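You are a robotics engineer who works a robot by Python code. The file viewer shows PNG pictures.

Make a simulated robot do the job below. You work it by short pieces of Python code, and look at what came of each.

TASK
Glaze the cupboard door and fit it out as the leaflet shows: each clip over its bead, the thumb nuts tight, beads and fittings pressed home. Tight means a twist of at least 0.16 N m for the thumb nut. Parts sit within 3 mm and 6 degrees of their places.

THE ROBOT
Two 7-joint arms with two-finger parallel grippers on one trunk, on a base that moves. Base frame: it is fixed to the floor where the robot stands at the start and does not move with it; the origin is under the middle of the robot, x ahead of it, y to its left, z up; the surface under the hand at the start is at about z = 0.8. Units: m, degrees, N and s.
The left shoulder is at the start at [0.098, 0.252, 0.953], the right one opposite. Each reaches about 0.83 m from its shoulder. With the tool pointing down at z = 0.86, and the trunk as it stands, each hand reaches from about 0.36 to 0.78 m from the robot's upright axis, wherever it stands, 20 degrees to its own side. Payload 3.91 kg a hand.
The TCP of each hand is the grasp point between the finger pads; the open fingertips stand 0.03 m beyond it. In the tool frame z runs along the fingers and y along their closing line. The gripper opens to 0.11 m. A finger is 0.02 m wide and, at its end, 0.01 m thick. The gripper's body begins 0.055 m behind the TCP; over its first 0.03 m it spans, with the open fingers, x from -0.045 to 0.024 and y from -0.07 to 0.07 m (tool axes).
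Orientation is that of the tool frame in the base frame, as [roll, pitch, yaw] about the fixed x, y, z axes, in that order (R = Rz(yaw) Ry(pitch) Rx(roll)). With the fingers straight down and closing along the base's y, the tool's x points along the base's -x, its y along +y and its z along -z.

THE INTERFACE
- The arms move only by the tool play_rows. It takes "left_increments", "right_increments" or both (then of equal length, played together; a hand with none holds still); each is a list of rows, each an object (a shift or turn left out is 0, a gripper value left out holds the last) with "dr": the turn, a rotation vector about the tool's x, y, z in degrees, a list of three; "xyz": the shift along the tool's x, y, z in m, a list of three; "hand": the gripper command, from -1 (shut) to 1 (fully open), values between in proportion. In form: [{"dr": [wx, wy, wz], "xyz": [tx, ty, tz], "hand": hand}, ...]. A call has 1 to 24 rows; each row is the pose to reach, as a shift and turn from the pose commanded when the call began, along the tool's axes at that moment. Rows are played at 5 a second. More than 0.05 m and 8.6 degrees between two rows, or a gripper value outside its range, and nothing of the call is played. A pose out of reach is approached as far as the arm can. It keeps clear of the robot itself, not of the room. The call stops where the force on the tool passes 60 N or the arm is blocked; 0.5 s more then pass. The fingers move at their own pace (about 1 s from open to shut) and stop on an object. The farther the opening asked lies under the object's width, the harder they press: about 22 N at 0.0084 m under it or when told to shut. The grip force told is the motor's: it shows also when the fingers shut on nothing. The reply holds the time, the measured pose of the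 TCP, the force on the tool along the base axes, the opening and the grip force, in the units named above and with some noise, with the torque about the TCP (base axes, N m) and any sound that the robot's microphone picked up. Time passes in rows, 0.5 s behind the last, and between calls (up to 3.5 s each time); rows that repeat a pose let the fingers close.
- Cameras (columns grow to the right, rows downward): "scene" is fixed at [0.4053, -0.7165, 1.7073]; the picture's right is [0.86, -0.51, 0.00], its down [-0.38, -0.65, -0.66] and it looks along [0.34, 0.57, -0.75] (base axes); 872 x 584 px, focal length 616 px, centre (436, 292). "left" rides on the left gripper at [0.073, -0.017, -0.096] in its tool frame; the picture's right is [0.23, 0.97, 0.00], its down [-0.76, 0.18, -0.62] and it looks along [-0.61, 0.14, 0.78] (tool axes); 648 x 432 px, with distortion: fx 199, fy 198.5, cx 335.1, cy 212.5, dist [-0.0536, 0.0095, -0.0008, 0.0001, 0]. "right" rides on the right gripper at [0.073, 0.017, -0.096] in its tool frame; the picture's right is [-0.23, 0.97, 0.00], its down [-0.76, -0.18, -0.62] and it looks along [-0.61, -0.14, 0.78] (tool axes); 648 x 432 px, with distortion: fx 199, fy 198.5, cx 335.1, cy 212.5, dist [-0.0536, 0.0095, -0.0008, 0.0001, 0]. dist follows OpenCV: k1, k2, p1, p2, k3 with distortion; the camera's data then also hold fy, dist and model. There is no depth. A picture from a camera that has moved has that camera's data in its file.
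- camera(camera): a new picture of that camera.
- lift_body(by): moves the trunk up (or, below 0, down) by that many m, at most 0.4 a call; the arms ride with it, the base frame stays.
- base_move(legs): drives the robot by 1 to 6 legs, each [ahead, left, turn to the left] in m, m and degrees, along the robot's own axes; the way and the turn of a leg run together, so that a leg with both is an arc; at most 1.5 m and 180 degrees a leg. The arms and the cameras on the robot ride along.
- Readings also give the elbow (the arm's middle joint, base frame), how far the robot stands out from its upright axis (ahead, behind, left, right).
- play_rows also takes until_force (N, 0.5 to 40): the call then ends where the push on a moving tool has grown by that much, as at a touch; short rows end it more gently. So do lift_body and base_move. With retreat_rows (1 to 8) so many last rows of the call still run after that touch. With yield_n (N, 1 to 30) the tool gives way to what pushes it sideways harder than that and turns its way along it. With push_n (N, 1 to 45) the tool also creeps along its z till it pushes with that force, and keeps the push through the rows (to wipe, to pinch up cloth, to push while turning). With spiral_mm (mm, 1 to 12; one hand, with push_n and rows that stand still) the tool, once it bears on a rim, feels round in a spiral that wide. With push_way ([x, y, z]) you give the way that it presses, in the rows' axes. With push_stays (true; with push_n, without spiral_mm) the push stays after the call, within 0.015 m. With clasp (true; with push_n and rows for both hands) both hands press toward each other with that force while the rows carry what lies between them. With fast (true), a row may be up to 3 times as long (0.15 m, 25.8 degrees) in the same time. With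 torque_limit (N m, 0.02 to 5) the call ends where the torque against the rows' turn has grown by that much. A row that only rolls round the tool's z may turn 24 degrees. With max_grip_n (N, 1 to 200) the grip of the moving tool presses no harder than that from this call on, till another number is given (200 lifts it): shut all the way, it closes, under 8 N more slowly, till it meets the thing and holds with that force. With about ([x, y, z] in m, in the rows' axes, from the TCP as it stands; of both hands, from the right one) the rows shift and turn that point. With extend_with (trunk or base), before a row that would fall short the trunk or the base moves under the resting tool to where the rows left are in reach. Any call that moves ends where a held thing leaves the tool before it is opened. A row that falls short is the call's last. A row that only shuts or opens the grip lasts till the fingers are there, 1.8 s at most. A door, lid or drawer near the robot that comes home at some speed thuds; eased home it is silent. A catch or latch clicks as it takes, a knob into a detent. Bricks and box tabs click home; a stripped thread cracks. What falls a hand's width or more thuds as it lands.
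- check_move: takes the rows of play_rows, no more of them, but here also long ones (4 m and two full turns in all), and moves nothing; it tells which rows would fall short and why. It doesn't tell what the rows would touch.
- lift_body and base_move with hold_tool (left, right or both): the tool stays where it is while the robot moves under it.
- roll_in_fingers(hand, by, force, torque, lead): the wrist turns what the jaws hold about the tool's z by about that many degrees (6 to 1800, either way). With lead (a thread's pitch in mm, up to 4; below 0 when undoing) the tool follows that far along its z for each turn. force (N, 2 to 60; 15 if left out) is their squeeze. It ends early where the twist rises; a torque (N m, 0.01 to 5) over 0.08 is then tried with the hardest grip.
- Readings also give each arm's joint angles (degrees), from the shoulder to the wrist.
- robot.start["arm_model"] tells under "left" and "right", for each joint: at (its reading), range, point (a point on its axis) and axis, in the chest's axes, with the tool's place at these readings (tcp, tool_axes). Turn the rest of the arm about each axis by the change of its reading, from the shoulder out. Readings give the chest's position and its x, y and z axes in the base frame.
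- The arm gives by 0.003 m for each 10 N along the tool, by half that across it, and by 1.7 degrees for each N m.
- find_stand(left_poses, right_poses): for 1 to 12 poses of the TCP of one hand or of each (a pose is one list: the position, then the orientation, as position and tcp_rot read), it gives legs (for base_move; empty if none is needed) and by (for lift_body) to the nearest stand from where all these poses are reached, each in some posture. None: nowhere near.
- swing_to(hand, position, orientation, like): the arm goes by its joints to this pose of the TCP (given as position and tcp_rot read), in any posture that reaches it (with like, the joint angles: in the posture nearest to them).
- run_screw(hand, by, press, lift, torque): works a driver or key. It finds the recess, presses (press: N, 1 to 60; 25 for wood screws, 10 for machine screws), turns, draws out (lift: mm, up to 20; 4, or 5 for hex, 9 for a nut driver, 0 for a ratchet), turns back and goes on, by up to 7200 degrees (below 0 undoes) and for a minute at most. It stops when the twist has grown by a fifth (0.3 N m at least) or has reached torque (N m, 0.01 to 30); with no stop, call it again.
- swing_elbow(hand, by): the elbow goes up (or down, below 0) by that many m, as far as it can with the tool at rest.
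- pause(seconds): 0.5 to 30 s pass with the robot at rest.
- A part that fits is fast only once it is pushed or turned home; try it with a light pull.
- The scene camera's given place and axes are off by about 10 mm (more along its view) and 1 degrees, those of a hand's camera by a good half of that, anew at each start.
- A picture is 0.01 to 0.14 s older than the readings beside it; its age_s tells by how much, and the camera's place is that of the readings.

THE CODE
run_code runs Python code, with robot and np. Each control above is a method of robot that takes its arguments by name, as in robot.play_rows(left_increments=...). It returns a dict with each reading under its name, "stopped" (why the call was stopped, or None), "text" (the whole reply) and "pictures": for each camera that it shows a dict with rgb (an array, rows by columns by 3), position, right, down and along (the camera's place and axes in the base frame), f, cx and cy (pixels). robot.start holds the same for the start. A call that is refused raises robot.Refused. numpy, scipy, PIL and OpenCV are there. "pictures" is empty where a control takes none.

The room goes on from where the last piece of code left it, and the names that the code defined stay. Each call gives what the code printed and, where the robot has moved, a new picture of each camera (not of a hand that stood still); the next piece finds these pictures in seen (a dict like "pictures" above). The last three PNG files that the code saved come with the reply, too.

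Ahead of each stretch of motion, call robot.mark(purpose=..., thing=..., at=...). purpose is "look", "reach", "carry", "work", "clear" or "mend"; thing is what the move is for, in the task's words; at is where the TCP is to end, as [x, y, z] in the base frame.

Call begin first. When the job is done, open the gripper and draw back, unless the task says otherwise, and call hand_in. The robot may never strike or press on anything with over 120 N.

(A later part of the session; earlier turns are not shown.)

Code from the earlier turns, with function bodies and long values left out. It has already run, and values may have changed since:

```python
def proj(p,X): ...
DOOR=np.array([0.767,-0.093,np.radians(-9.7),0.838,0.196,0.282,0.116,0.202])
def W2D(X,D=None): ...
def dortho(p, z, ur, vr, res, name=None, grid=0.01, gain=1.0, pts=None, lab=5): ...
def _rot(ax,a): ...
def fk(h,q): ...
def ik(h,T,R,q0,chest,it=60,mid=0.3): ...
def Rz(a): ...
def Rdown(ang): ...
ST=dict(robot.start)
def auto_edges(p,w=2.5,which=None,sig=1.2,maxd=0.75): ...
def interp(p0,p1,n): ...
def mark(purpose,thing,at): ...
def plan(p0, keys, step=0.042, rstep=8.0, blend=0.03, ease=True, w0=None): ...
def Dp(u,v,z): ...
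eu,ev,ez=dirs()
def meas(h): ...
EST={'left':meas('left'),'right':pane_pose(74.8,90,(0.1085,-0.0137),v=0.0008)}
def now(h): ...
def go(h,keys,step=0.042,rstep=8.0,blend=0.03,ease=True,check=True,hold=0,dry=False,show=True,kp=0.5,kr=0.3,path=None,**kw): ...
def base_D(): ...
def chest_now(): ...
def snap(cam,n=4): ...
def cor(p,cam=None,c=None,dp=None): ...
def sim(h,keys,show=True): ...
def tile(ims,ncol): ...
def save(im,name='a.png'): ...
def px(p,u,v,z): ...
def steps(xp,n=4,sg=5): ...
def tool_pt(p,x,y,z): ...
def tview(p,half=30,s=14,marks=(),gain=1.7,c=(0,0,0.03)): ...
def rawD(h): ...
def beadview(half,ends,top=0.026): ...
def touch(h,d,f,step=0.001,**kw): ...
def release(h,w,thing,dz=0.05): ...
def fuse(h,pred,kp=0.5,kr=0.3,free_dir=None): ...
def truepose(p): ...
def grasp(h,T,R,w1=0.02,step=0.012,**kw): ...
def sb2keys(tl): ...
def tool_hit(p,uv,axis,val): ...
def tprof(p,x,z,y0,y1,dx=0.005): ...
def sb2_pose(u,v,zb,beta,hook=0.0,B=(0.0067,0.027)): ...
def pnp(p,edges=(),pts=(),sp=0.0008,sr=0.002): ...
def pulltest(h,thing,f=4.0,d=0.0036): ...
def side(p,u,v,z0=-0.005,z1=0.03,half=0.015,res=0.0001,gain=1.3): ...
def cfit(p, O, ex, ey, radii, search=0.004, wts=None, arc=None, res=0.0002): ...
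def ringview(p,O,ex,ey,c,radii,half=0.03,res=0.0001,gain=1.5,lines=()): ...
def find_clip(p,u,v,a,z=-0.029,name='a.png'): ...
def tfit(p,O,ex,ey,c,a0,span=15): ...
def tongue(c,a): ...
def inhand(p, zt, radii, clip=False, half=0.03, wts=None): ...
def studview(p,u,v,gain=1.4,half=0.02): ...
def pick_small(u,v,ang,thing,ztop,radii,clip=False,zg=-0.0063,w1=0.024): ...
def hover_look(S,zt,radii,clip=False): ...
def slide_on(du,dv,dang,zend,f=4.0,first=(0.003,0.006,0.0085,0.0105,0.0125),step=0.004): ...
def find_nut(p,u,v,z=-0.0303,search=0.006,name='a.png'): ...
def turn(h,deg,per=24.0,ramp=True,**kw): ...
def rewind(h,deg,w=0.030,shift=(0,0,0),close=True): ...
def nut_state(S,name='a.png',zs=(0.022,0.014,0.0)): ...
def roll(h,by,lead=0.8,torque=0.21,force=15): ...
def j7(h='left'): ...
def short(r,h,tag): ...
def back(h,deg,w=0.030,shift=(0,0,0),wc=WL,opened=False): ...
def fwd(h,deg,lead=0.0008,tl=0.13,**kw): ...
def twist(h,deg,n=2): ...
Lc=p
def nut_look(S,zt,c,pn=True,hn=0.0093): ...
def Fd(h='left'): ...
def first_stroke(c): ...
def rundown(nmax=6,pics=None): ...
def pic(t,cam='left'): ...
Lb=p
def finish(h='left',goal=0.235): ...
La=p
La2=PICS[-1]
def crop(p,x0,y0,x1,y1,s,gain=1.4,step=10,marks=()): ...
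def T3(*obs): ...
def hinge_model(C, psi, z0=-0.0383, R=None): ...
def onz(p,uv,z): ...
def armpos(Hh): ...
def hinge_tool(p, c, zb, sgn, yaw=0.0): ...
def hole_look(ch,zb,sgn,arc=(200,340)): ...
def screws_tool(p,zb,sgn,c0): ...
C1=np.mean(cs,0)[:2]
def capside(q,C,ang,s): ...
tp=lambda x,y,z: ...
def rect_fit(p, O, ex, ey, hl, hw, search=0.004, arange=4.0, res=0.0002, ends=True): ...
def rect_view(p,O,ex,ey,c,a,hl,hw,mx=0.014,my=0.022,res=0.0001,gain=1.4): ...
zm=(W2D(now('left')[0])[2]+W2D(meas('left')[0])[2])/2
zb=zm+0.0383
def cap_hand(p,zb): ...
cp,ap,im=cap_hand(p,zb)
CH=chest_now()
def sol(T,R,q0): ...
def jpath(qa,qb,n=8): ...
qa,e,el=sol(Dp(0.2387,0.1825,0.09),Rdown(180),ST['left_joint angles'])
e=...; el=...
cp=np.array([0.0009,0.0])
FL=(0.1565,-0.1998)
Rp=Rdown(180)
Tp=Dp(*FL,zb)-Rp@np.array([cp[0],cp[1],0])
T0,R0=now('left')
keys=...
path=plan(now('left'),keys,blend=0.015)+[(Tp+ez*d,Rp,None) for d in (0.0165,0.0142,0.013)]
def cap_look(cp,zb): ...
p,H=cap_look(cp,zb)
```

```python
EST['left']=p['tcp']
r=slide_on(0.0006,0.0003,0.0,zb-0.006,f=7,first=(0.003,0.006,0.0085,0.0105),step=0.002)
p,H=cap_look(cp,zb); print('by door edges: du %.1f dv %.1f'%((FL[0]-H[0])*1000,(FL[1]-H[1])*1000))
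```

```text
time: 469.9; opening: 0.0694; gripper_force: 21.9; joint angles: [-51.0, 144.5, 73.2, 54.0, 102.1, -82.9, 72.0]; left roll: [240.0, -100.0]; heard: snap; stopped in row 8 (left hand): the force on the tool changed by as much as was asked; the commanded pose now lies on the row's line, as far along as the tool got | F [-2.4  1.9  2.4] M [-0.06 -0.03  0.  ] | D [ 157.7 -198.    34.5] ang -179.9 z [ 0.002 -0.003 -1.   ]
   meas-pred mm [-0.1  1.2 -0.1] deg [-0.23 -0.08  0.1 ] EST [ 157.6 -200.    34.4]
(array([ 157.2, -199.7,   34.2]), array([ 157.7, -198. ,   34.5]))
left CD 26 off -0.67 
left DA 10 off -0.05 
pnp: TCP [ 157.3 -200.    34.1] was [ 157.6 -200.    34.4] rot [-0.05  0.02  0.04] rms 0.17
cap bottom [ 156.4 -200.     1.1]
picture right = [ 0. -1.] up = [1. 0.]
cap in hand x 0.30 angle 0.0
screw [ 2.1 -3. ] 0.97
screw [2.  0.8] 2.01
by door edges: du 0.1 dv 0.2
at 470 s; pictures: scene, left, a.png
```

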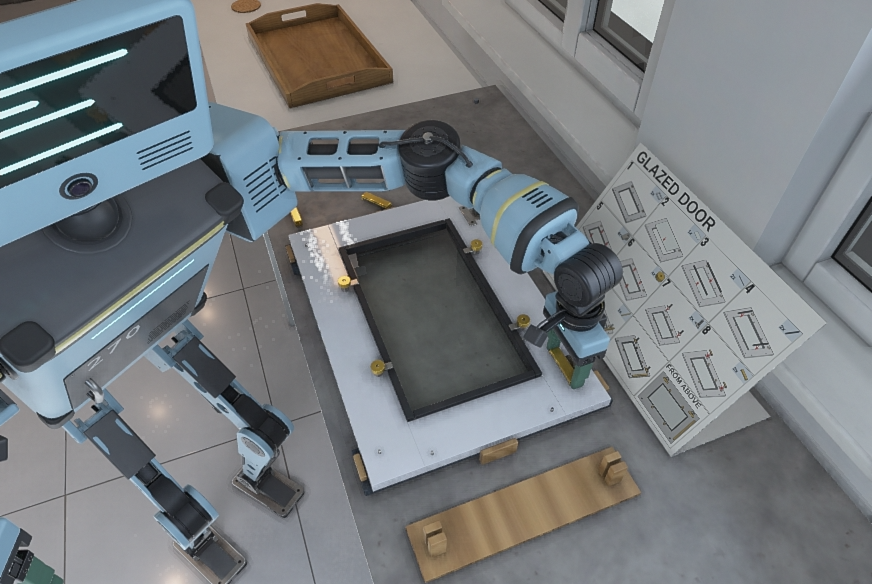

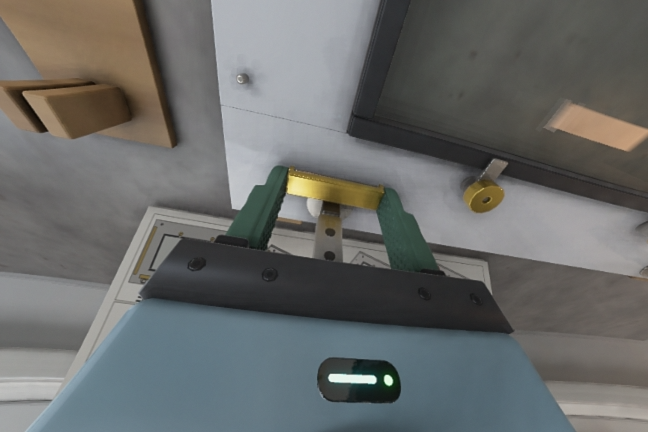

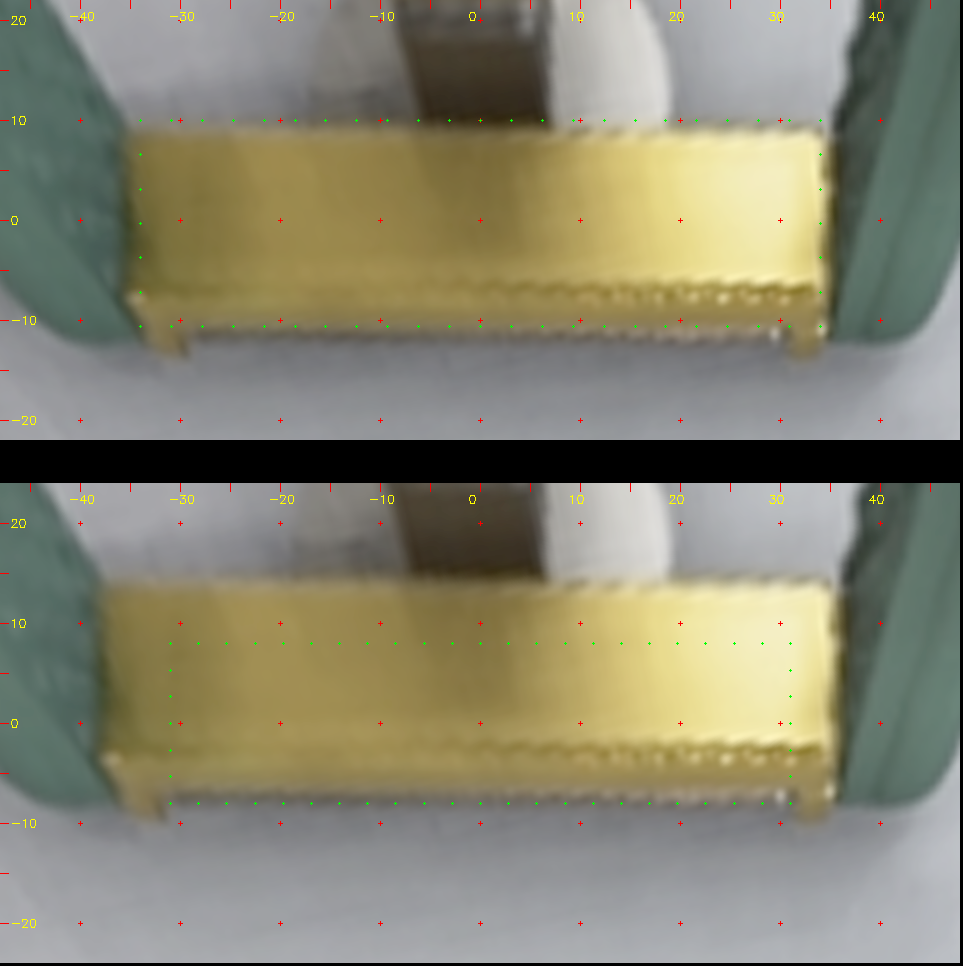

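```python
r=pulltest('left','hinge cap',f=4.0)
def finger_pts(C,ang,w):
    a=np.radians(ang); x=np.array([np.cos(a),np.sin(a)]); y=np.array([np.sin(a),-np.cos(a)])
    return [np.array(C)+x*sx+y*s*(w/2+t) for sx in (-0.01,0.01) for s in (1,-1) for t in (0,0.012)]
fp=finger_pts(C1,216,0.082)
save(tile([dortho(q,z,(-0.07,0.09),(0.26,0.43),0.0003,None,grid=0.01,lab=2,gain=1.6,pts=fp) for q,z in ((pic(160.5),-0.0383),(pic(160.5),-0.005),(pic(149.1),-0.02))],3))
```

```text
time: 471.2; opening: 0.0694; gripper_force: 22.0; joint angles: [-51.0, 144.5, 73.1, 54.1, 102.2, -82.9, 72.0]; left roll: [240.0, -100.0]; stopped in row 4 (left hand): the force on the tool changed by as much as was asked; the commanded pose now lies on the row's line, as far along as the tool got | F [-2.6  2.3  0. ] M [-0.07 -0.06  0.02] | D [ 157.7 -198.    34.5] ang -179.9 z [ 0.002 -0.003 -1.   ]
   meas-pred mm [-0.1  1.2 -0. ] deg [-0.23 -0.07  0.09] EST [ 157.6 -200.    34.4]
pull: rose -0.0 mm
at 471 s; pictures: scene, a.png
```

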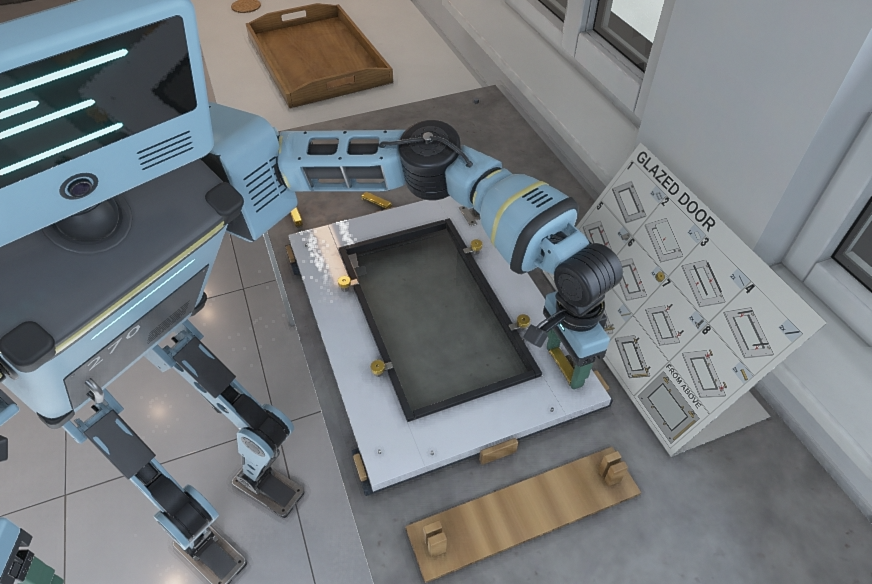

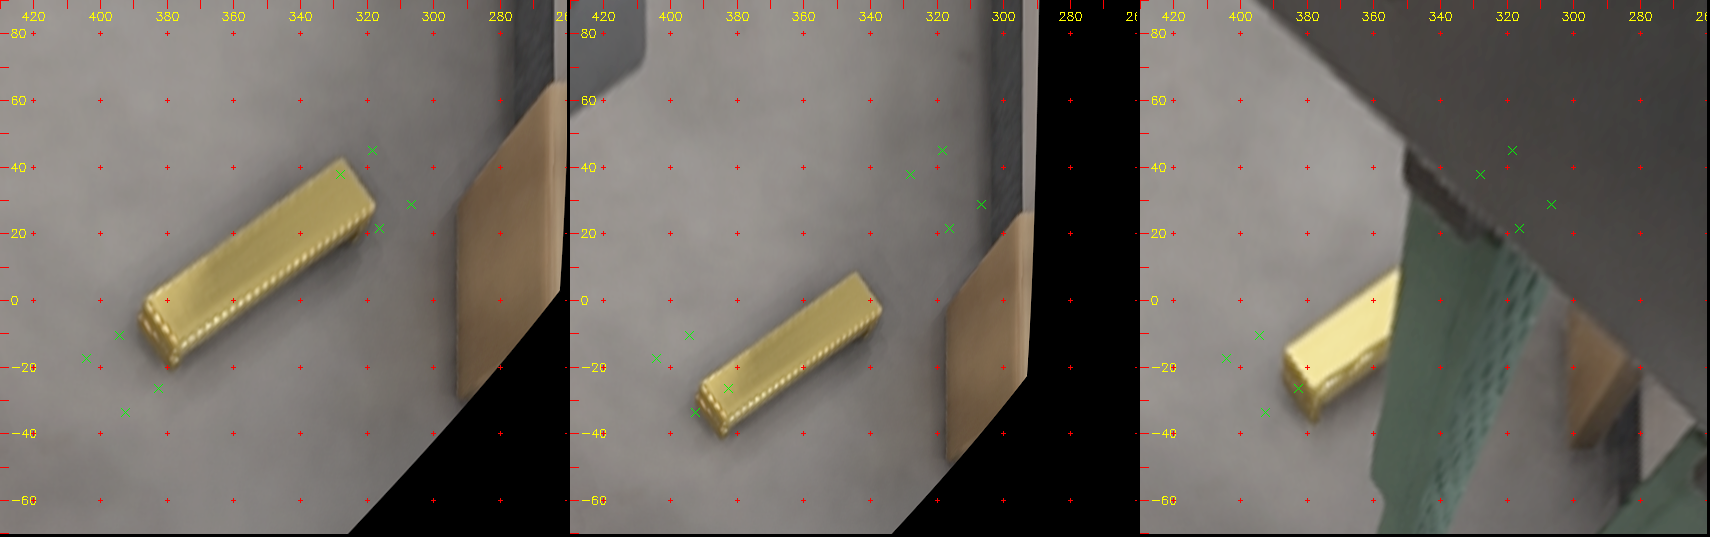

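```python
release('left',0.082,'hinge cap')
T0,R0=now('left'); Rg=Rdown(216)
mark('reach','hinge cap',Dp(*C1,-0.0063))
keys=[(T0+ez*0.035-eu*0.014,R0,0.082),(Dp(0.10,-0.12,0.085),Rdown(184),0.082),(Dp(C1[0]+0.005,C1[1]-0.03,0.075),Rdown(214),0.082),(Dp(*C1,0.045),Rg,0.082),(Dp(*C1,0.018),Rg,0.082)]
Q,E,W=sim('left',keys)
r=go('left',keys,blend=0.018)
p=snap('left'); Lc4=p
a=np.radians(216); xx=eu*np.cos(a)+ev*np.sin(a); yy=eu*np.sin(a)-ev*np.cos(a)
O=Dp(*C1,-0.0315); cc,a_=rect_fit(p,O,-yy,-xx,0.0352,0.0102); print(cc*1000,a_); save(rect_view(p,O,-yy,-xx,cc,a_,0.0352,0.0102))
```

```text
time: 471.7; mean force: [-0.73, 1.02, 0.03]; opening: 0.0823; gripper_force: 0.1; joint angles: [-51.0, 144.6, 73.1, 53.8, 102.2, -82.9, 71.8]; left roll: [240.0, -100.0] | F [ 0.5  0.6 -0.5] M [ 0.01  0.01 -0.02] | D [ 159.1 -198.7   34.8] ang -179.9 z [ 0.002 -0.003 -1.   ]
ik err [0. 0. 0. 0. 0. 0. 0. 0. 0. 0. 0. 0. 0. 0. 0. 0. 0.] end [-46.  36.  83. 134.  83. -97.  80.] elbow [-0.23  0.55  0.17]
time: 475.6; opening: 0.0823; gripper_force: 0.1; joint angles: [-46.5, 35.4, 84.3, 134.2, 83.8, -96.8, 80.4]; left roll: [250.0, -90.0] | F [0.9 0.9 0.4] M [-0.02 -0.01  0.05] | D [  5.  355.2  17.2] ang -144.2 z [ 0.005 -0.001 -1.   ]
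   meas-pred mm [ 0.2 -0.2 -1.5] deg [-0.03 -0.27 -0.21] EST [  5.8 355.3  17. ]
[1.         1.08952764] -0.599999999999997
at 476 s; pictures: scene, left, a.png
```

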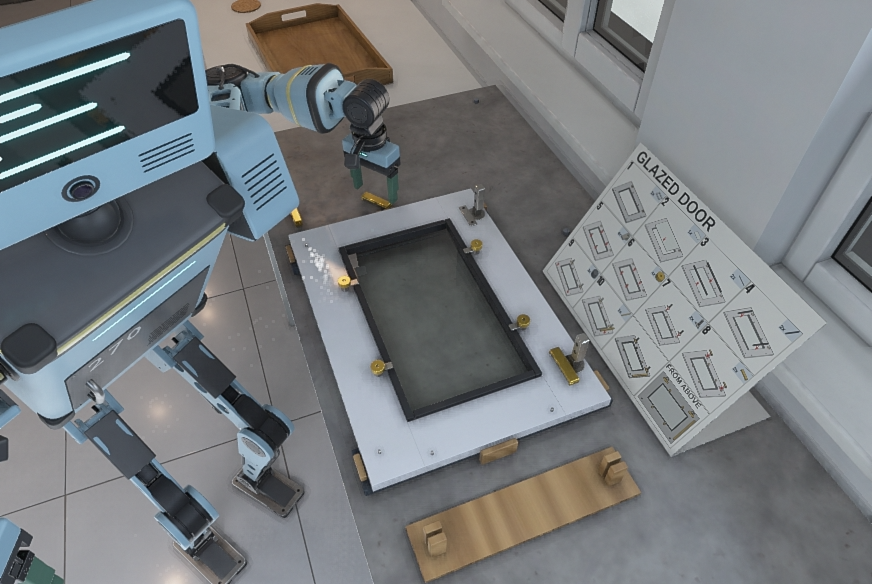

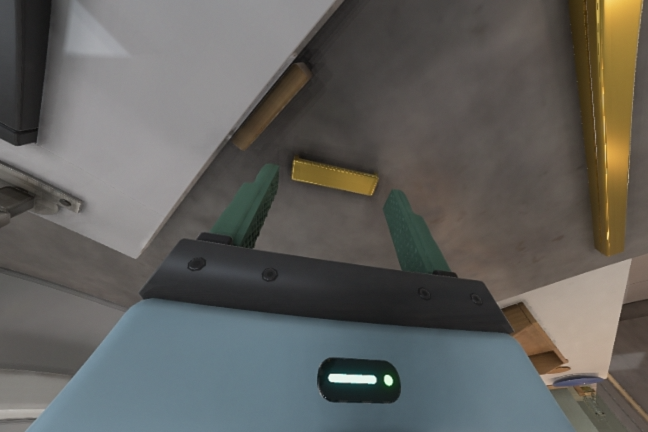

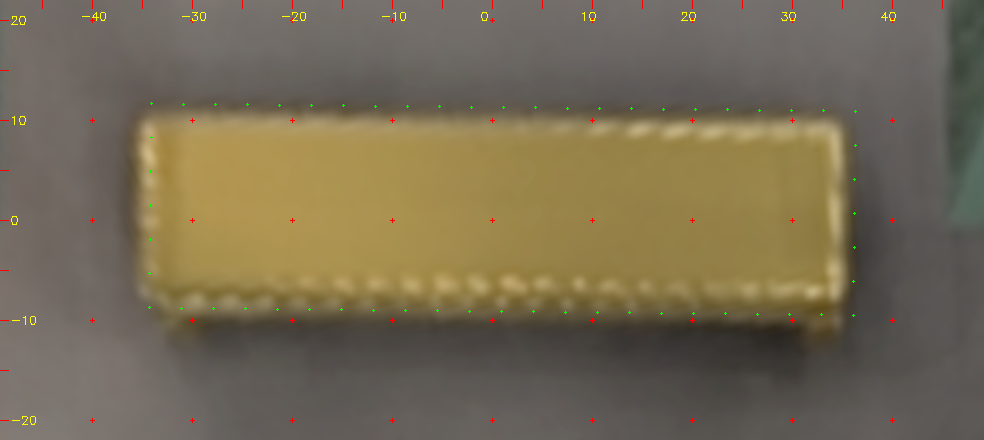

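```python
r=grasp('left',Dp(*C1,-0.0057)-xx*0.0003,Rdown(215.4),w1=0.076,step=0.010)
p=snap('left')
zm=(W2D(now('left')[0])[2]+W2D(meas('left')[0])[2])/2; zb=zm+0.0383
cp,ap,im=cap_hand(p,zb); print(zb); save(im,'b.png')
assert 0.067<ST['left_opening']<0.072
cp=np.array([cp[0]+0.0008,0.0])
FL=(0.1568,0.2003); Rp=Rdown(180); Tp=Dp(*FL,zb)-Rp@np.array([cp[0],cp[1],0])
mark('carry','hinge cap',Tp)
T0,R0=now('left')
keys=[(T0+ez*0.05,R0),(Dp(0.03,0.325,0.068),Rdown(210)),(Tp+ez*0.036-eu*0.025+ev*0.008,Rp),(Tp+ez*0.021-eu*0.001,Rp)]
path=plan(now('left'),keys,blend=0.015)+[(Tp+ez*d,Rp,None) for d in (0.0165,0.0142,0.013)]
r=go('left',[],path=path)
p,H=cap_look(cp,zb); print('by door edges: du %.1f dv %.1f'%((FL[0]-H[0])*1000,(FL[1]-H[1])*1000))
```

```text
time: 477.6; opening: 0.0694; gripper_force: 21.6; joint angles: [-46.0, 35.1, 79.5, 133.4, 80.5, -94.3, 79.4]; left roll: [250.0, -90.0] | F [ 0.7 -0.3  0.2] M [ 0.02  0.01 -0.01] | D [  5.2 354.5  -5.7] ang -144.6 z [-0.003  0.004 -1.   ]
   meas-pred mm [-0.6 -0.6 -0.4] deg [ 0.21  0.21 -0.07] EST [  5.6 355.2  -5.9]
cap in hand x 0.60 angle 2.6
0.03233618736576982
time: 480.3; opening: 0.0694; gripper_force: 21.7; joint angles: [-45.0, 76.5, 81.3, 107.5, 88.1, -94.6, 59.1]; left roll: [230.0, -110.0] | F [ 0.4 -1.8  0.8] M [ 0.   -0.01 -0.03] | D [157.8 201.3  45.3] ang -180.0 z [ 0.003  0.002 -1.   ]
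   meas-pred mm [-0.3  0.9  0.3] deg [ 0.06 -0.18  0.01] EST [158.1 200.8  45.5]
left BC 14 off 0.09 
left CD 17 off 1.24 
pnp: TCP [158.9 200.6  46. ] was [158.1 200.8  45.5] rot [-0.01 -0.07 -0.  ] rms 0.19
cap bottom [157.6 200.6  13.7]
picture right = [ 0. -1.] up = [1. 0.]
cap in hand x 1.00 angle -1.4
screw [ 0.1 -0.9] 2.42
screw [0.5 2.9] 2.18
by door edges: du -0.8 dv -0.3
at 480 s; pictures: scene, left, b.png, a.png
```

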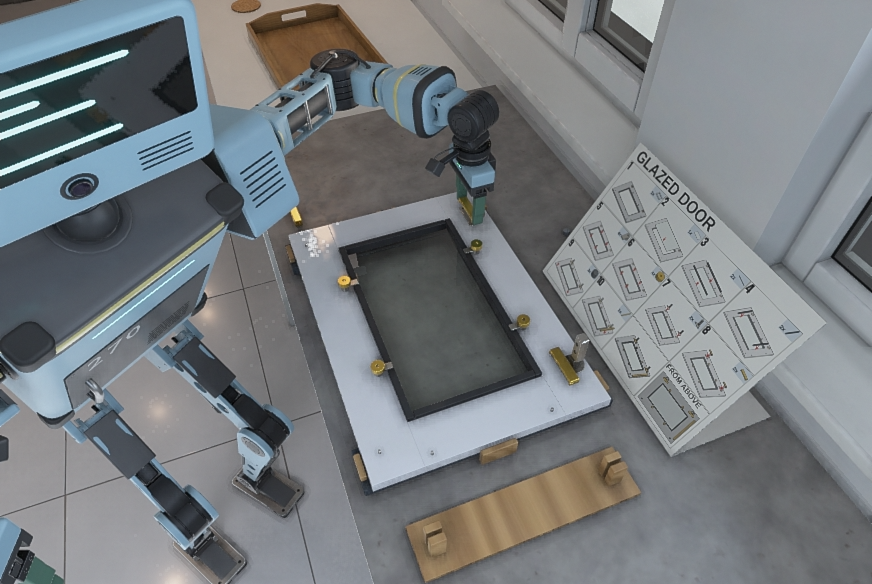

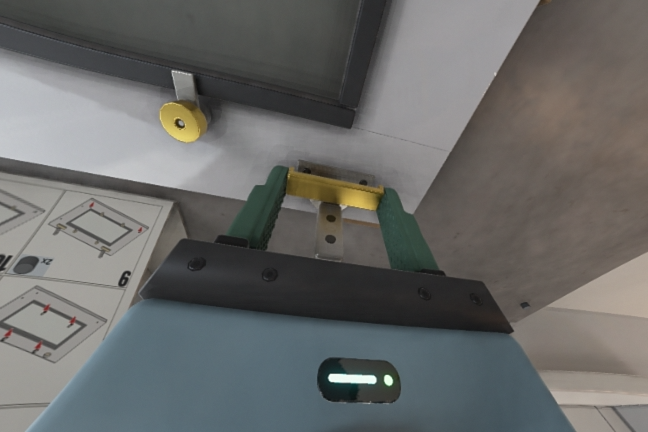

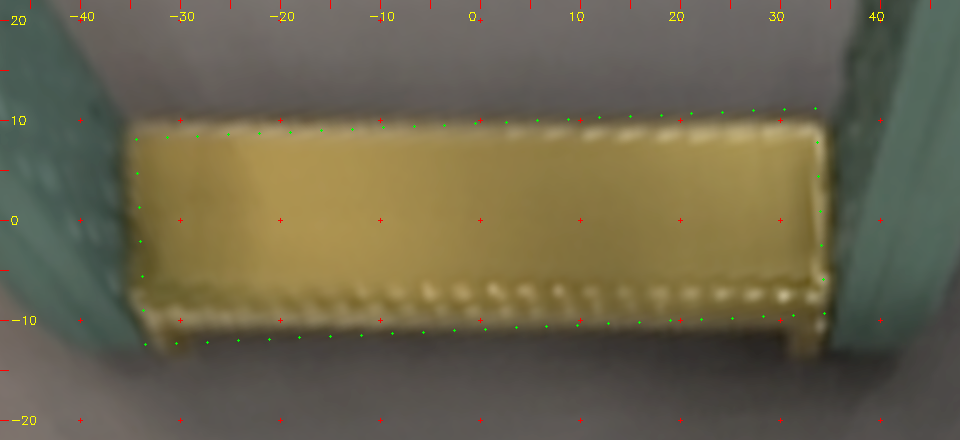

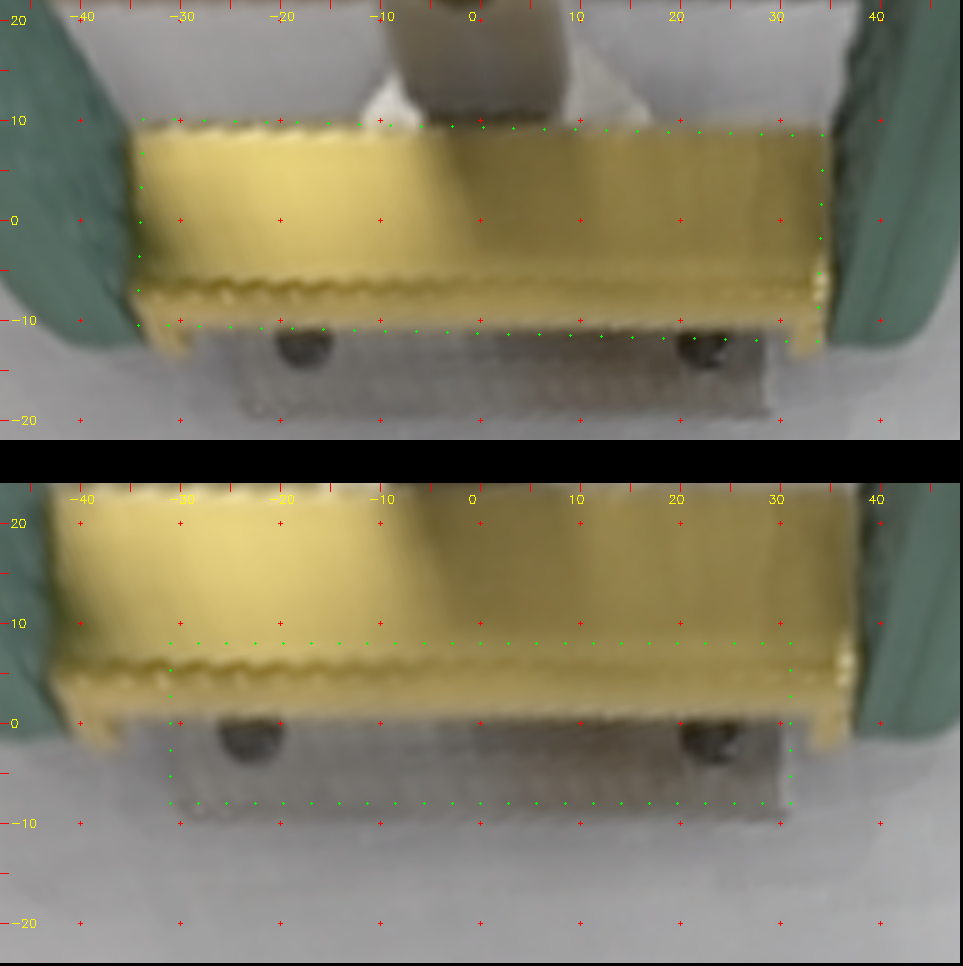

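```python
EST['left']=p['tcp']; cp=np.array([0.00075,0])
r=slide_on(-0.0015,-0.0001,0.0,zb-0.006,f=7,first=(0.003,0.006,0.0085,0.0105),step=0.002)
p,H=cap_look(cp,zb); print('by door edges: du %.1f dv %.1f'%((FL[0]-H[0])*1000,(FL[1]-H[1])*1000))
if 'snap' in r['text']: r=pulltest('left','hinge cap',f=4.0)
```

```text
time: 482.4; opening: 0.0694; gripper_force: 22.0; joint angles: [-45.3, 76.3, 79.4, 107.8, 87.6, -92.6, 59.2]; left roll: [230.0, -110.0]; heard: snap; stopped in row 8 (left hand): the force on the tool changed by as much as was asked; the commanded pose now lies on the row's line, as far along as the tool got | F [ 0.2 -1.9  0.6] M [0.04 0.1  0.04] | D [156.5 200.7  34.1] ang -180.0 z [ 0.002  0.003 -1.   ]
   meas-pred mm [-0.7  0.8  0.1] deg [ 0.18  0.13 -0.01] EST [157.4 200.5  34. ]
(array([156.9, 201.9,  33.9]), array([156.5, 200.7,  34.1]))
left BC 14 off -0.52 
left CD 15 off -1.23 
pnp: TCP [156.9 200.3  33.4] was [157.4 200.5  34. ] rot [ 0.05  0.03 -0.05] rms 0.17
cap bottom [156.2 200.4   1.1]
picture right = [-0.001 -1.   ] up = [ 1.    -0.001]
cap in hand x 0.90 angle -0.6
screw [0.8 0.9] 1.92
screw [ 2.6 -3. ] 0.94
by door edges: du 0.6 dv -0.1
time: 483.6; opening: 0.0694; gripper_force: 22.2; joint angles: [-45.2, 76.3, 79.3, 107.8, 87.6, -92.7, 59.3]; left roll: [230.0, -110.0]; stopped in row 4 (left hand): the force on the tool changed by as much as was asked; the commanded pose now lies on the row's line, as far along as the tool got | F [-0.2 -0.   0.4] M [0.05 0.1  0.01] | D [156.5 200.6  34.1] ang -180.0 z [ 0.002  0.003 -1.   ]
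   meas-pred mm [-0.6  0.8  0. ] deg [ 0.19  0.11 -0.  ] EST [157.4 200.5  34. ]
pull: rose 0.0 mm
at 484 s; pictures: scene, left, a.png
```

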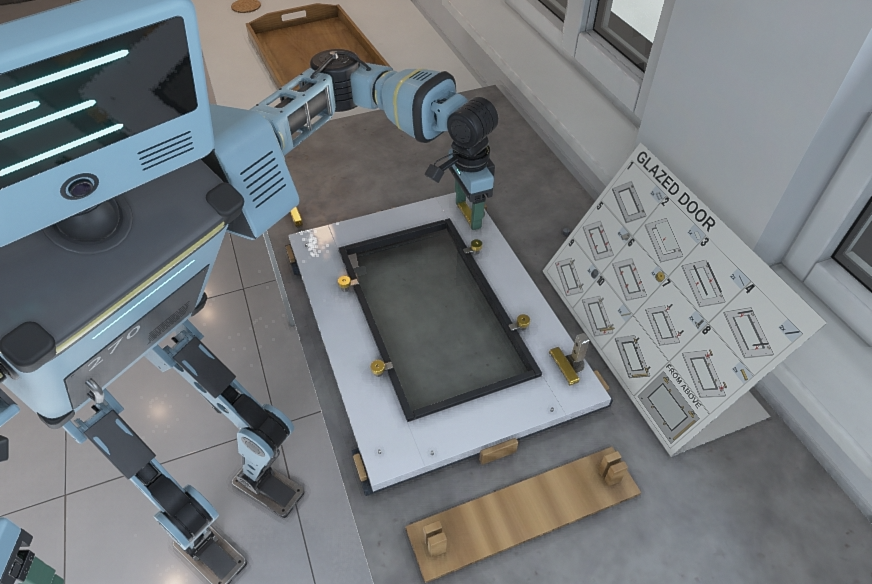

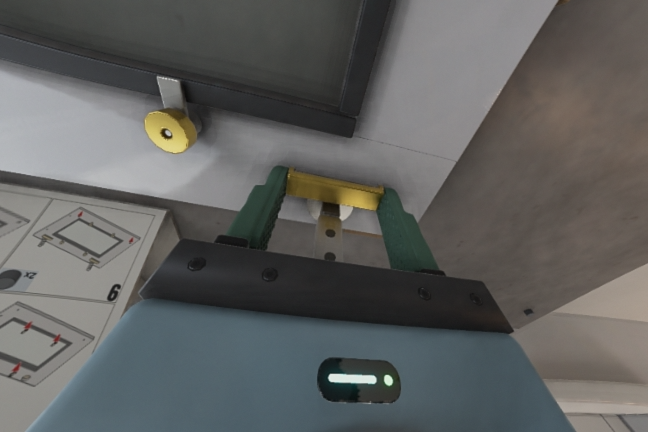

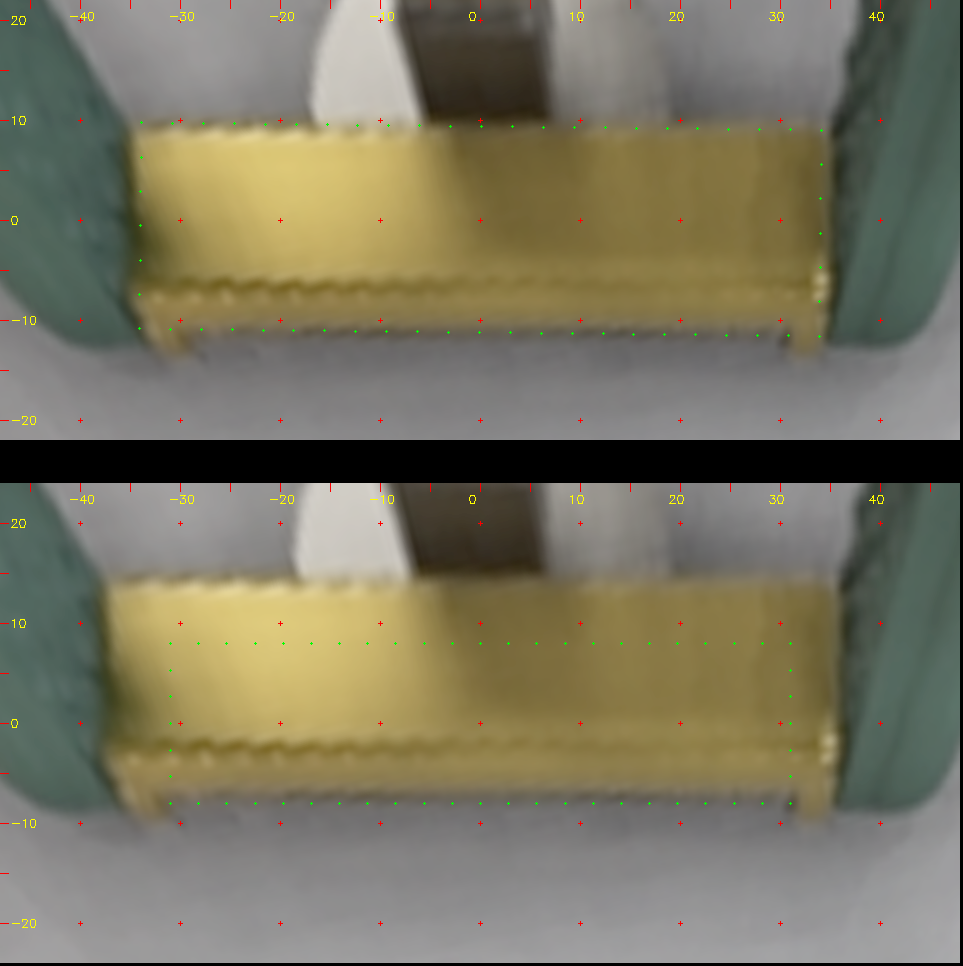

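```python
B2=T3((Lc,(393,193)),(Lb,(165,198.5)),(La,(86.5,236)))
B1=T3((La,(543,240.5)),(Lb,(541,294.5)),(pic(456.5),(519.5,279.5)))
def around(q,X,h=14,s=14,marks=()):
    uv=proj(cor(q),X); x,y=int(round(uv[0])),int(round(uv[1])); x=int(np.clip(x,h,q['rgb'].shape[1]-h)); y=int(np.clip(y,h,q['rgb'].shape[0]-h)); return crop(q,x-h,y-h,x+h,y+h,s,gain=1.8,marks=marks,step=5)
ims=[around(q,Dp(*B2),marks=[Dp(*B2)]) for q in (Lc,Lb,La,pic(326.7))]+[around(q,Dp(*B1),marks=[Dp(*B1)]) for q in (La,La2,Lb,pic(456.5))]
ims+=[around(q,Dp(-0.172,0.235,0.003),marks=[Dp(-0.172,0.235,0)]) for q in (pic(150.7),pic(245.9),pic(258.0),pic(240.4))]
save(tile(ims,4))
```

```text
[345.8 115.7 -34.3] [array([-0.6, -0.3]), array([0.1, 0.5]), array([0.1, 0.1])]
[371.  647.  -35.3] [array([-0.7, -0.9]), array([-0.6, -0.5]), array([0.7, 0.9])]
at 484 s; pictures: a.png
```

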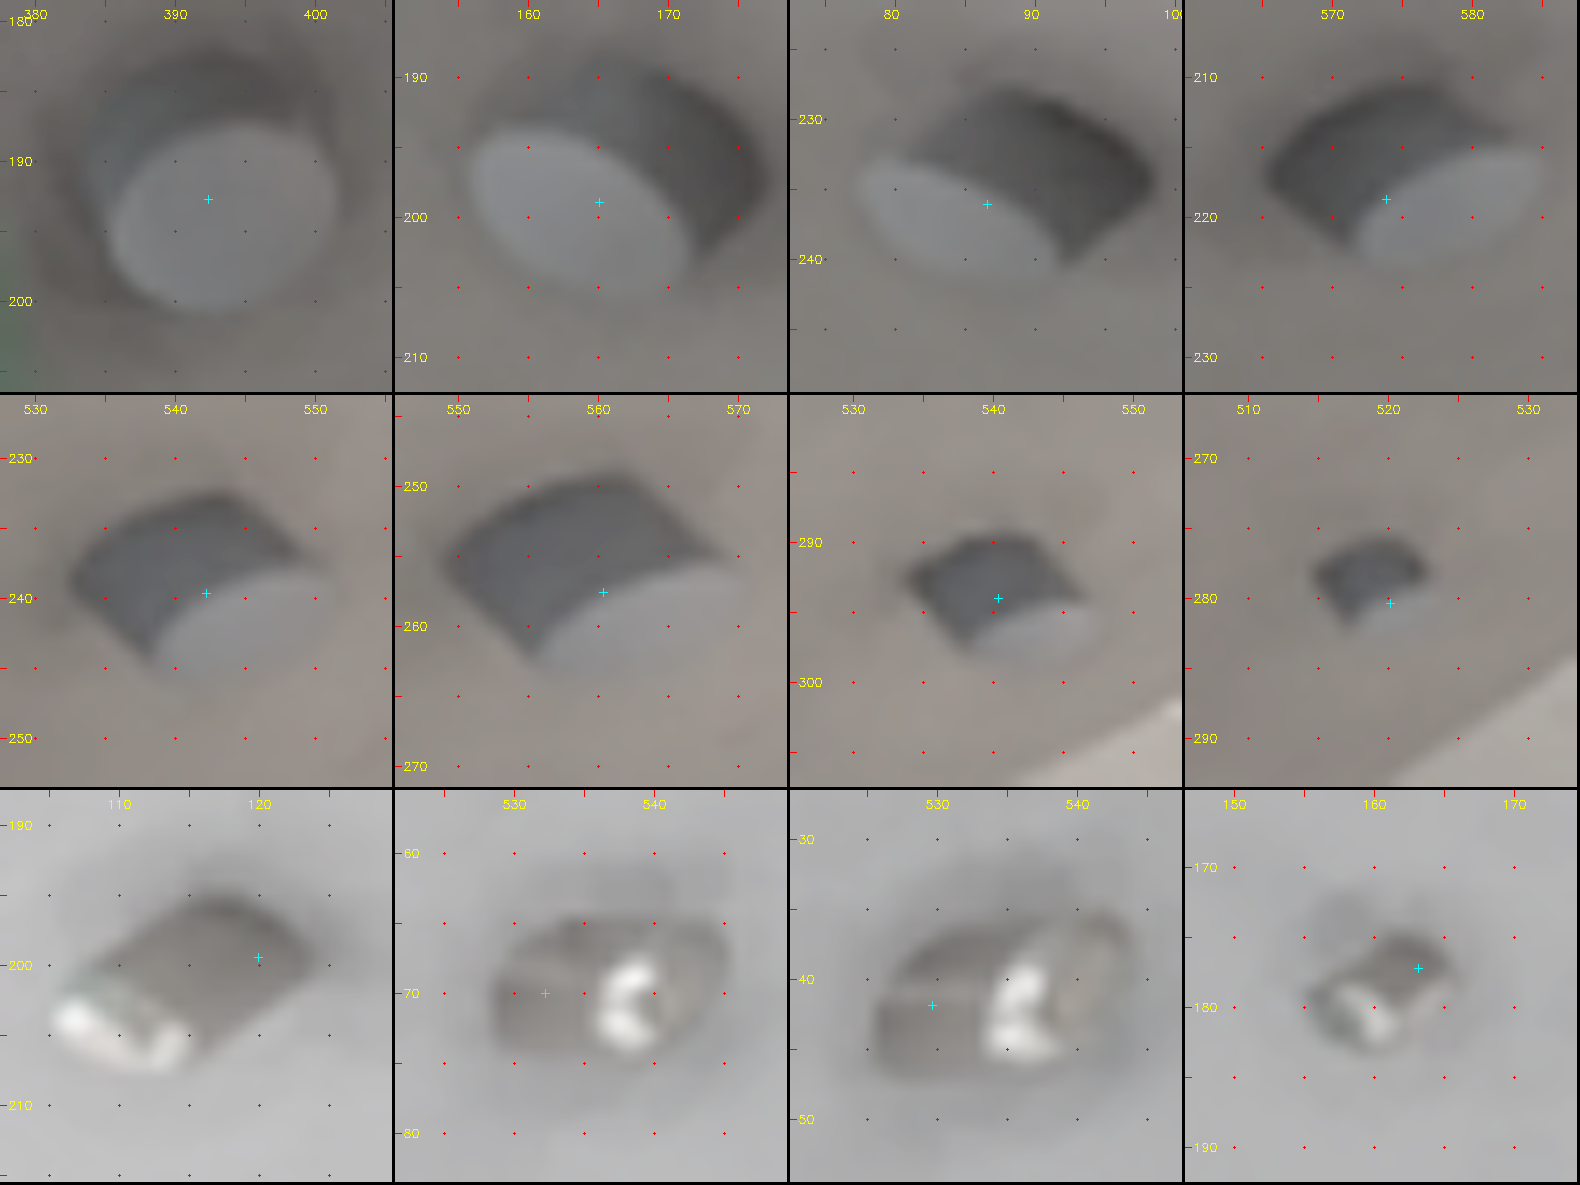

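```python
B2=T3((Lc,(393.5,194)),(Lb,(163.7,199.7)),(La,(84.8,237.6)),(pic(326.7),(578.3,219.3)))
B1=T3((La,(544.8,241.8)),(La2,(562.3,260.3)),(Lb,(543,296.3)),(pic(456.5),(520.7,281)))
def cyl(C,r,z0,z1): 
    th=np.radians(np.arange(0,361,15)); return [np.array([Dp(C[0]+r*np.cos(k),C[1]+r*np.sin(k),z) for k in th]) for z in (z0,z1)]
PT=T3((pic(150.7),(110.3,204)),(pic(245.9),(540.8,69.5)),(pic(258.0),(539.3,40.3)),(pic(240.4),(158.7,180.7)))
ims=[around(q,Dp(*B2),marks=cyl(B2,0.008,-0.0383,B2[2])) for q in (Lc,Lb,La,pic(326.7))]+[around(q,Dp(*B1),marks=cyl(B1,0.008,-0.0383,B1[2])) for q in (La,La2,Lb,pic(456.5))]
ims+=[around(q,Dp(-0.172,0.235,0.003),marks=cyl(PT,0.003,0,PT[2])) for q in (pic(150.7),pic(245.9),pic(258.0),pic(240.4))]
save(tile(ims,4))
```

```text
[344.7 117.  -31. ] [array([-0.1, -0.8]), array([0.3, 0.7]), array([-0.7, -0.1]), array([-0.5,  0.2])]
[368.8 643.5 -30.4] [array([-0.9, -0.3]), array([ 0.3, -0.2]), array([-0.5, -0.4]), array([0.6, 0.6])]
[-172.4  235.3    5.6] [array([1. , 0.5]), array([-0.1, -0. ]), array([-0.6, -0.4]), array([-0.4,  0.3])]
at 484 s; pictures: a.png
```

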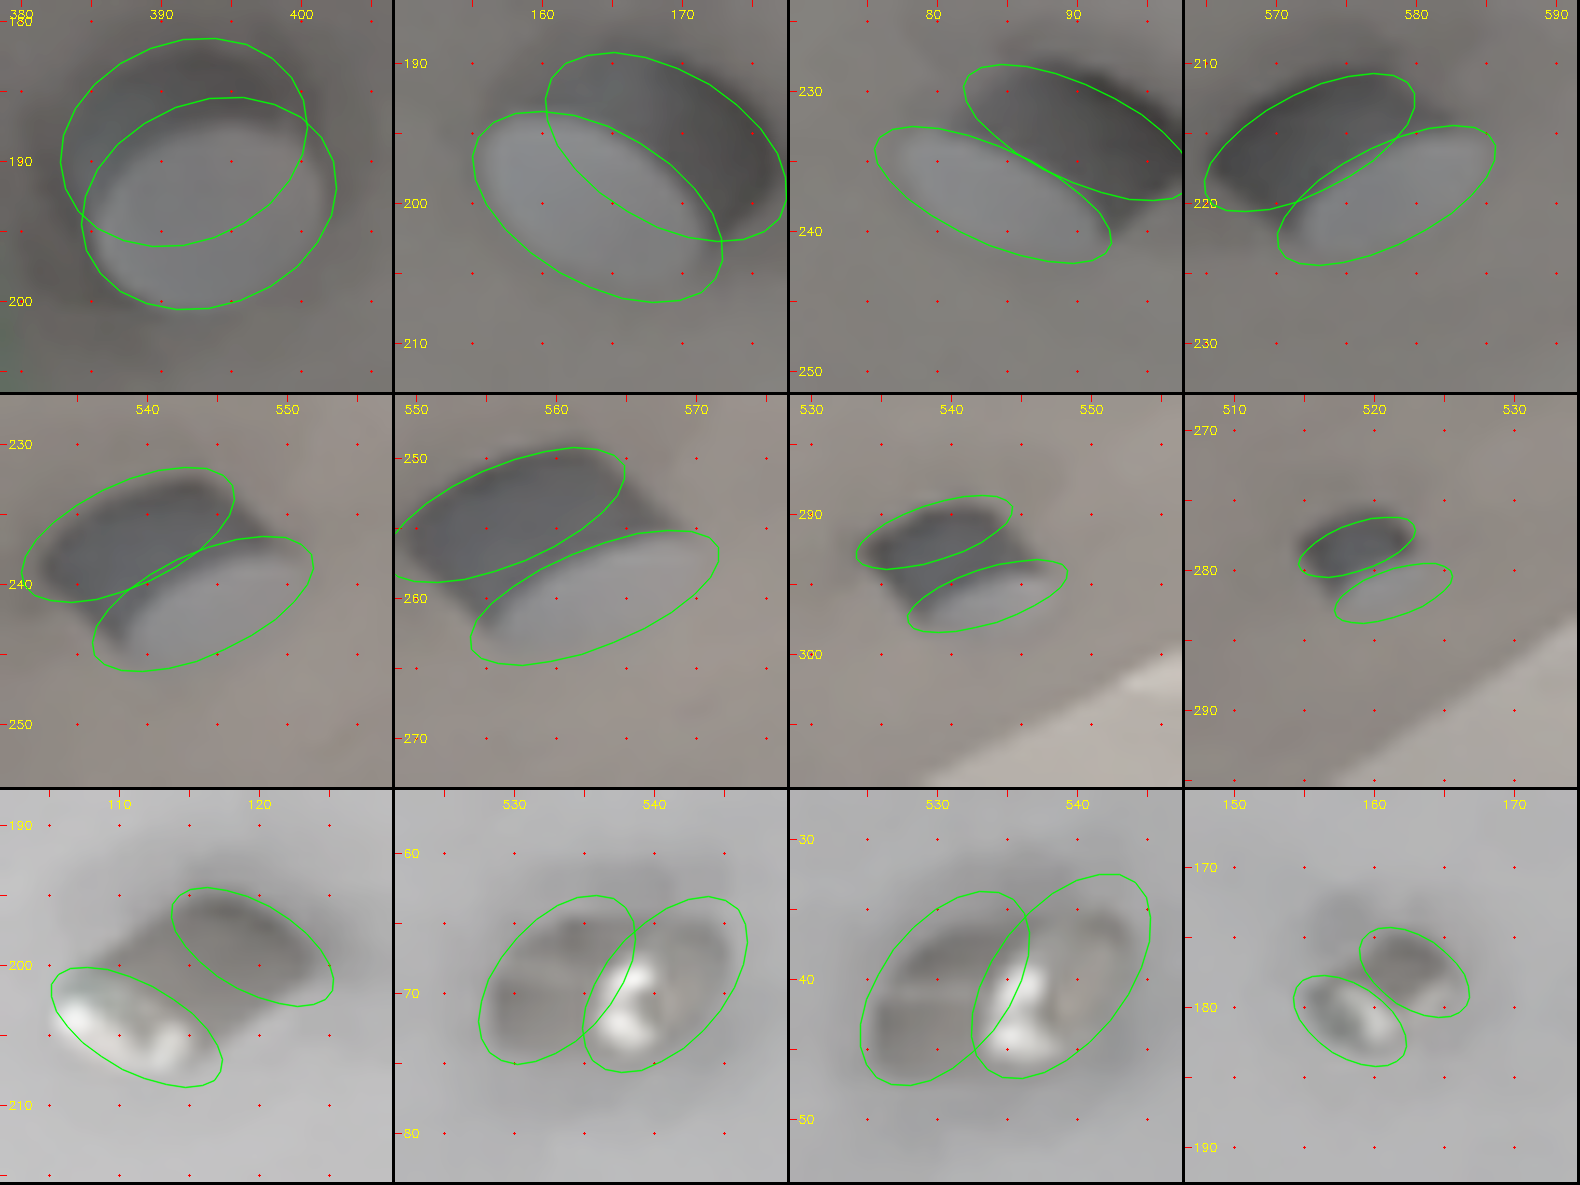

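```python
def chest_at(u,v,psi):
    bu,bv,bp=base_D(); c=chest_now(); Q=Rz(psi-bp); b0=Dp(bu,bv,0); b1=Dp(u,v,0)
    return b1+Q@(c[0]-b0),Q@c[1]
def Rlean(ang,lean):
    # lean>0: the top of the tool leans toward the tool's +x (the camera's side)
    return Rdown(ang)@_rot(np.array([0,1.,0]),-np.radians(lean))
def trial(stand,poses,q0=None):
    ch_=chest_at(*stand); q=np.radians(ST['left_joint angles'] if q0 is None else q0); last=None
    for name,T,R in poses:
        if last is not None:
            for Ti,Ri in interp(last,(T,R),12): q,e,P=ik('left',Ti,Ri,q,ch_,it=30)
        q,e,P=ik('left',T,R,q,ch_,it=40); last=(T,R); print(stand,name,np.degrees(q).round(),round(e*1000,1),W2D(P[3]).round(2))
    return np.degrees(q)
Rl=Rlean(180,12); print((Rz(-np.degrees(DOOR[2]))@Rl).round(2))
tipoff=lambda R: -R[:,2]*0.028
q=trial((-0.524,0.14,-55),[('now',*now('left')),('b2',Dp(B2[0],B2[1],-0.006),Rdown(180)),('ride',Dp(-0.172,-0.095,0.08),Rdown(150))])
q=trial((-0.524,0.47,-55),[('pinL',Dp(-0.172,0.235,0.032),Rdown(150)),('up',Dp(-0.1,0.3,0.08),Rdown(160)),('b1',Dp(B1[0],B1[1],-0.0343)+tipoff(Rl),Rl),('ride',Dp(-0.172+0.06,0.185,0.08),Rlean(150,12))],q)
q=trial((-0.586,0.05,-55),[('pinR',Dp(-0.172,-0.235,0.004)+tipoff(Rlean(150,12)),Rlean(150,12)),('mid',Dp(0.0,0.15,0.1),Rdown(200)),('strip',Dp(-0.172,0.49,-0.006),Rdown(270)),('mid',Dp(0.0,0.15,0.1),Rdown(220)),('place',Dp(0,-0.2645,0.032),Rdown(180))],q)
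```

```text
[[-0.98 -0.    0.21]
 [-0.    1.    0.  ]
 [-0.21  0.   -0.98]]
(-0.524, 0.14, -55) now [-35.  76.  71. 108.  86. -95.  59.] 0.1 [-0.03  0.45  0.2 ]
(-0.524, 0.14, -55) b2 [-45. 120.  44.  39. 122. -75.  27.] 0.2 [0.06 0.23 0.25]
(-0.524, 0.14, -55) ride [-32. 140.  70. 129. 104. -76. 108.] 0.1 [0.03 0.13 0.34]
(-0.524, 0.47, -55) pinL [-38. 141.  67. 129.  96. -72. 111.] 0.1 [0.04 0.44 0.31]
(-0.524, 0.47, -55) up [-18. 124.  53. 134. 104. -74. 104.] 0.1 [0.04 0.56 0.35]
(-0.524, 0.47, -55) b1 [-18.  92.  36.  52.  96. -68.  19.] 0.0 [0.03 0.71 0.23]
(-0.524, 0.47, -55) ride [-34. 141.  69. 121.  92. -79. 104.] 0.1 [0.03 0.45 0.33]
(-0.586, 0.05, -55) pinR [-39. 142.  66. 122.  85. -76. 108.] 0.1 [-0.03  0.02  0.31]
(-0.586, 0.05, -55) mid [ -44.   63.   94.  128.   95. -106.   86.] 0.1 [-0.15  0.41  0.2 ]
(-0.586, 0.05, -55) strip [-47.   4.  89. 115.  80. -95.  83.] 0.1 [-0.47  0.43  0.16]
(-0.586, 0.05, -55) mid [ -45.   63.   94.  128.   95. -106.  106.] 0.1 [-0.15  0.41  0.2 ]
(-0.586, 0.05, -55) place [-40. 138.  61.  84. 105. -75.  92.] 0.1 [-0.02  0.03  0.3 ]
at 484 s; pictures: none, as the robot has not moved
```

```python
release('left',0.082,'hinge cap')
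T0,R0=now('left'); Rg=Rdown(180); b2=np.array([0.3447,0.117])
mark('reach','bumper',Dp(*b2,-0.0063))
keys=[(T0+ez*0.026+eu*0.008,R0,0.082),(T0+ez*0.036+eu*0.065-ev*0.008,R0,0.082),(Dp(b2[0]-0.008,b2[1]+0.008,0.052),Rg,0.034),(Dp(*b2,0.02),Rg,0.028)]
path=plan(now('left'),keys,blend=0.015,w0=0.082,step=0.035)+[(Dp(*b2,z),Rg,0.028) for z in (0.0155,0.014)]
print(np.array([np.r_[W2D(s[0]),s[2]] for s in path]).round(3).T)
r=go('left',[],path=path)
p=snap('left'); Lu1=p
def find_bumper(p,u,v,z=-0.0303,name='a.png',search=0.005):
    O=Dp(u,v,z); cc,s=cfit(p,O,eu,ev,(0.007,),search=search); print('bumper',(np.array([u,v])+cc)*1000,s)
    save(ringview(p,O,eu,ev,cc,(0.007,),half=0.025,gain=2.0),name); return np.array([u,v])+cc
n1=find_bumper(p,*b2)
```

```text
time: 484.2; mean force: [-0.07, -0.32, -0.27]; opening: 0.0823; gripper_force: 0.0; joint angles: [-45.2, 76.3, 79.3, 107.6, 87.6, -92.7, 59.1]; left roll: [230.0, -110.0] | F [-0.1 -0.1  0.5] M [-0.01  0.01  0.01] | D [157.4 200.7  32.9] ang 179.9 z [ 0.002  0.003 -1.   ]
[[0.164 0.188 0.219 0.247 0.274 0.301 0.327 0.342 0.345 0.345 0.345]
 [0.2   0.197 0.192 0.178 0.162 0.146 0.13  0.12  0.117 0.117 0.117]
 [0.051 0.064 0.069 0.066 0.062 0.058 0.053 0.032 0.02  0.015 0.014]
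 [0.082 0.082 0.082 0.072 0.06  0.049 0.038 0.03  0.028 0.028 0.028]]
time: 486.9; opening: 0.0278; gripper_force: 0.1; joint angles: [-55.9, 115.7, 78.7, 39.6, 98.1, -84.7, 29.8]; left roll: [200.0, -140.0] | F [0.  0.4 0.1] M [-0.01  0.01  0.  ] | D [344.9 118.1  14.6] ang -180.0 z [-0.003 -0.003 -1.   ]
   meas-pred mm [ 0.3  1.2 -0.3] deg [-0.18  0.25  0.02] EST [344.9 117.7  13.9]
bumper [344.2 116.9] 1.2596175740178264
at 487 s; pictures: scene, left, a.png
```

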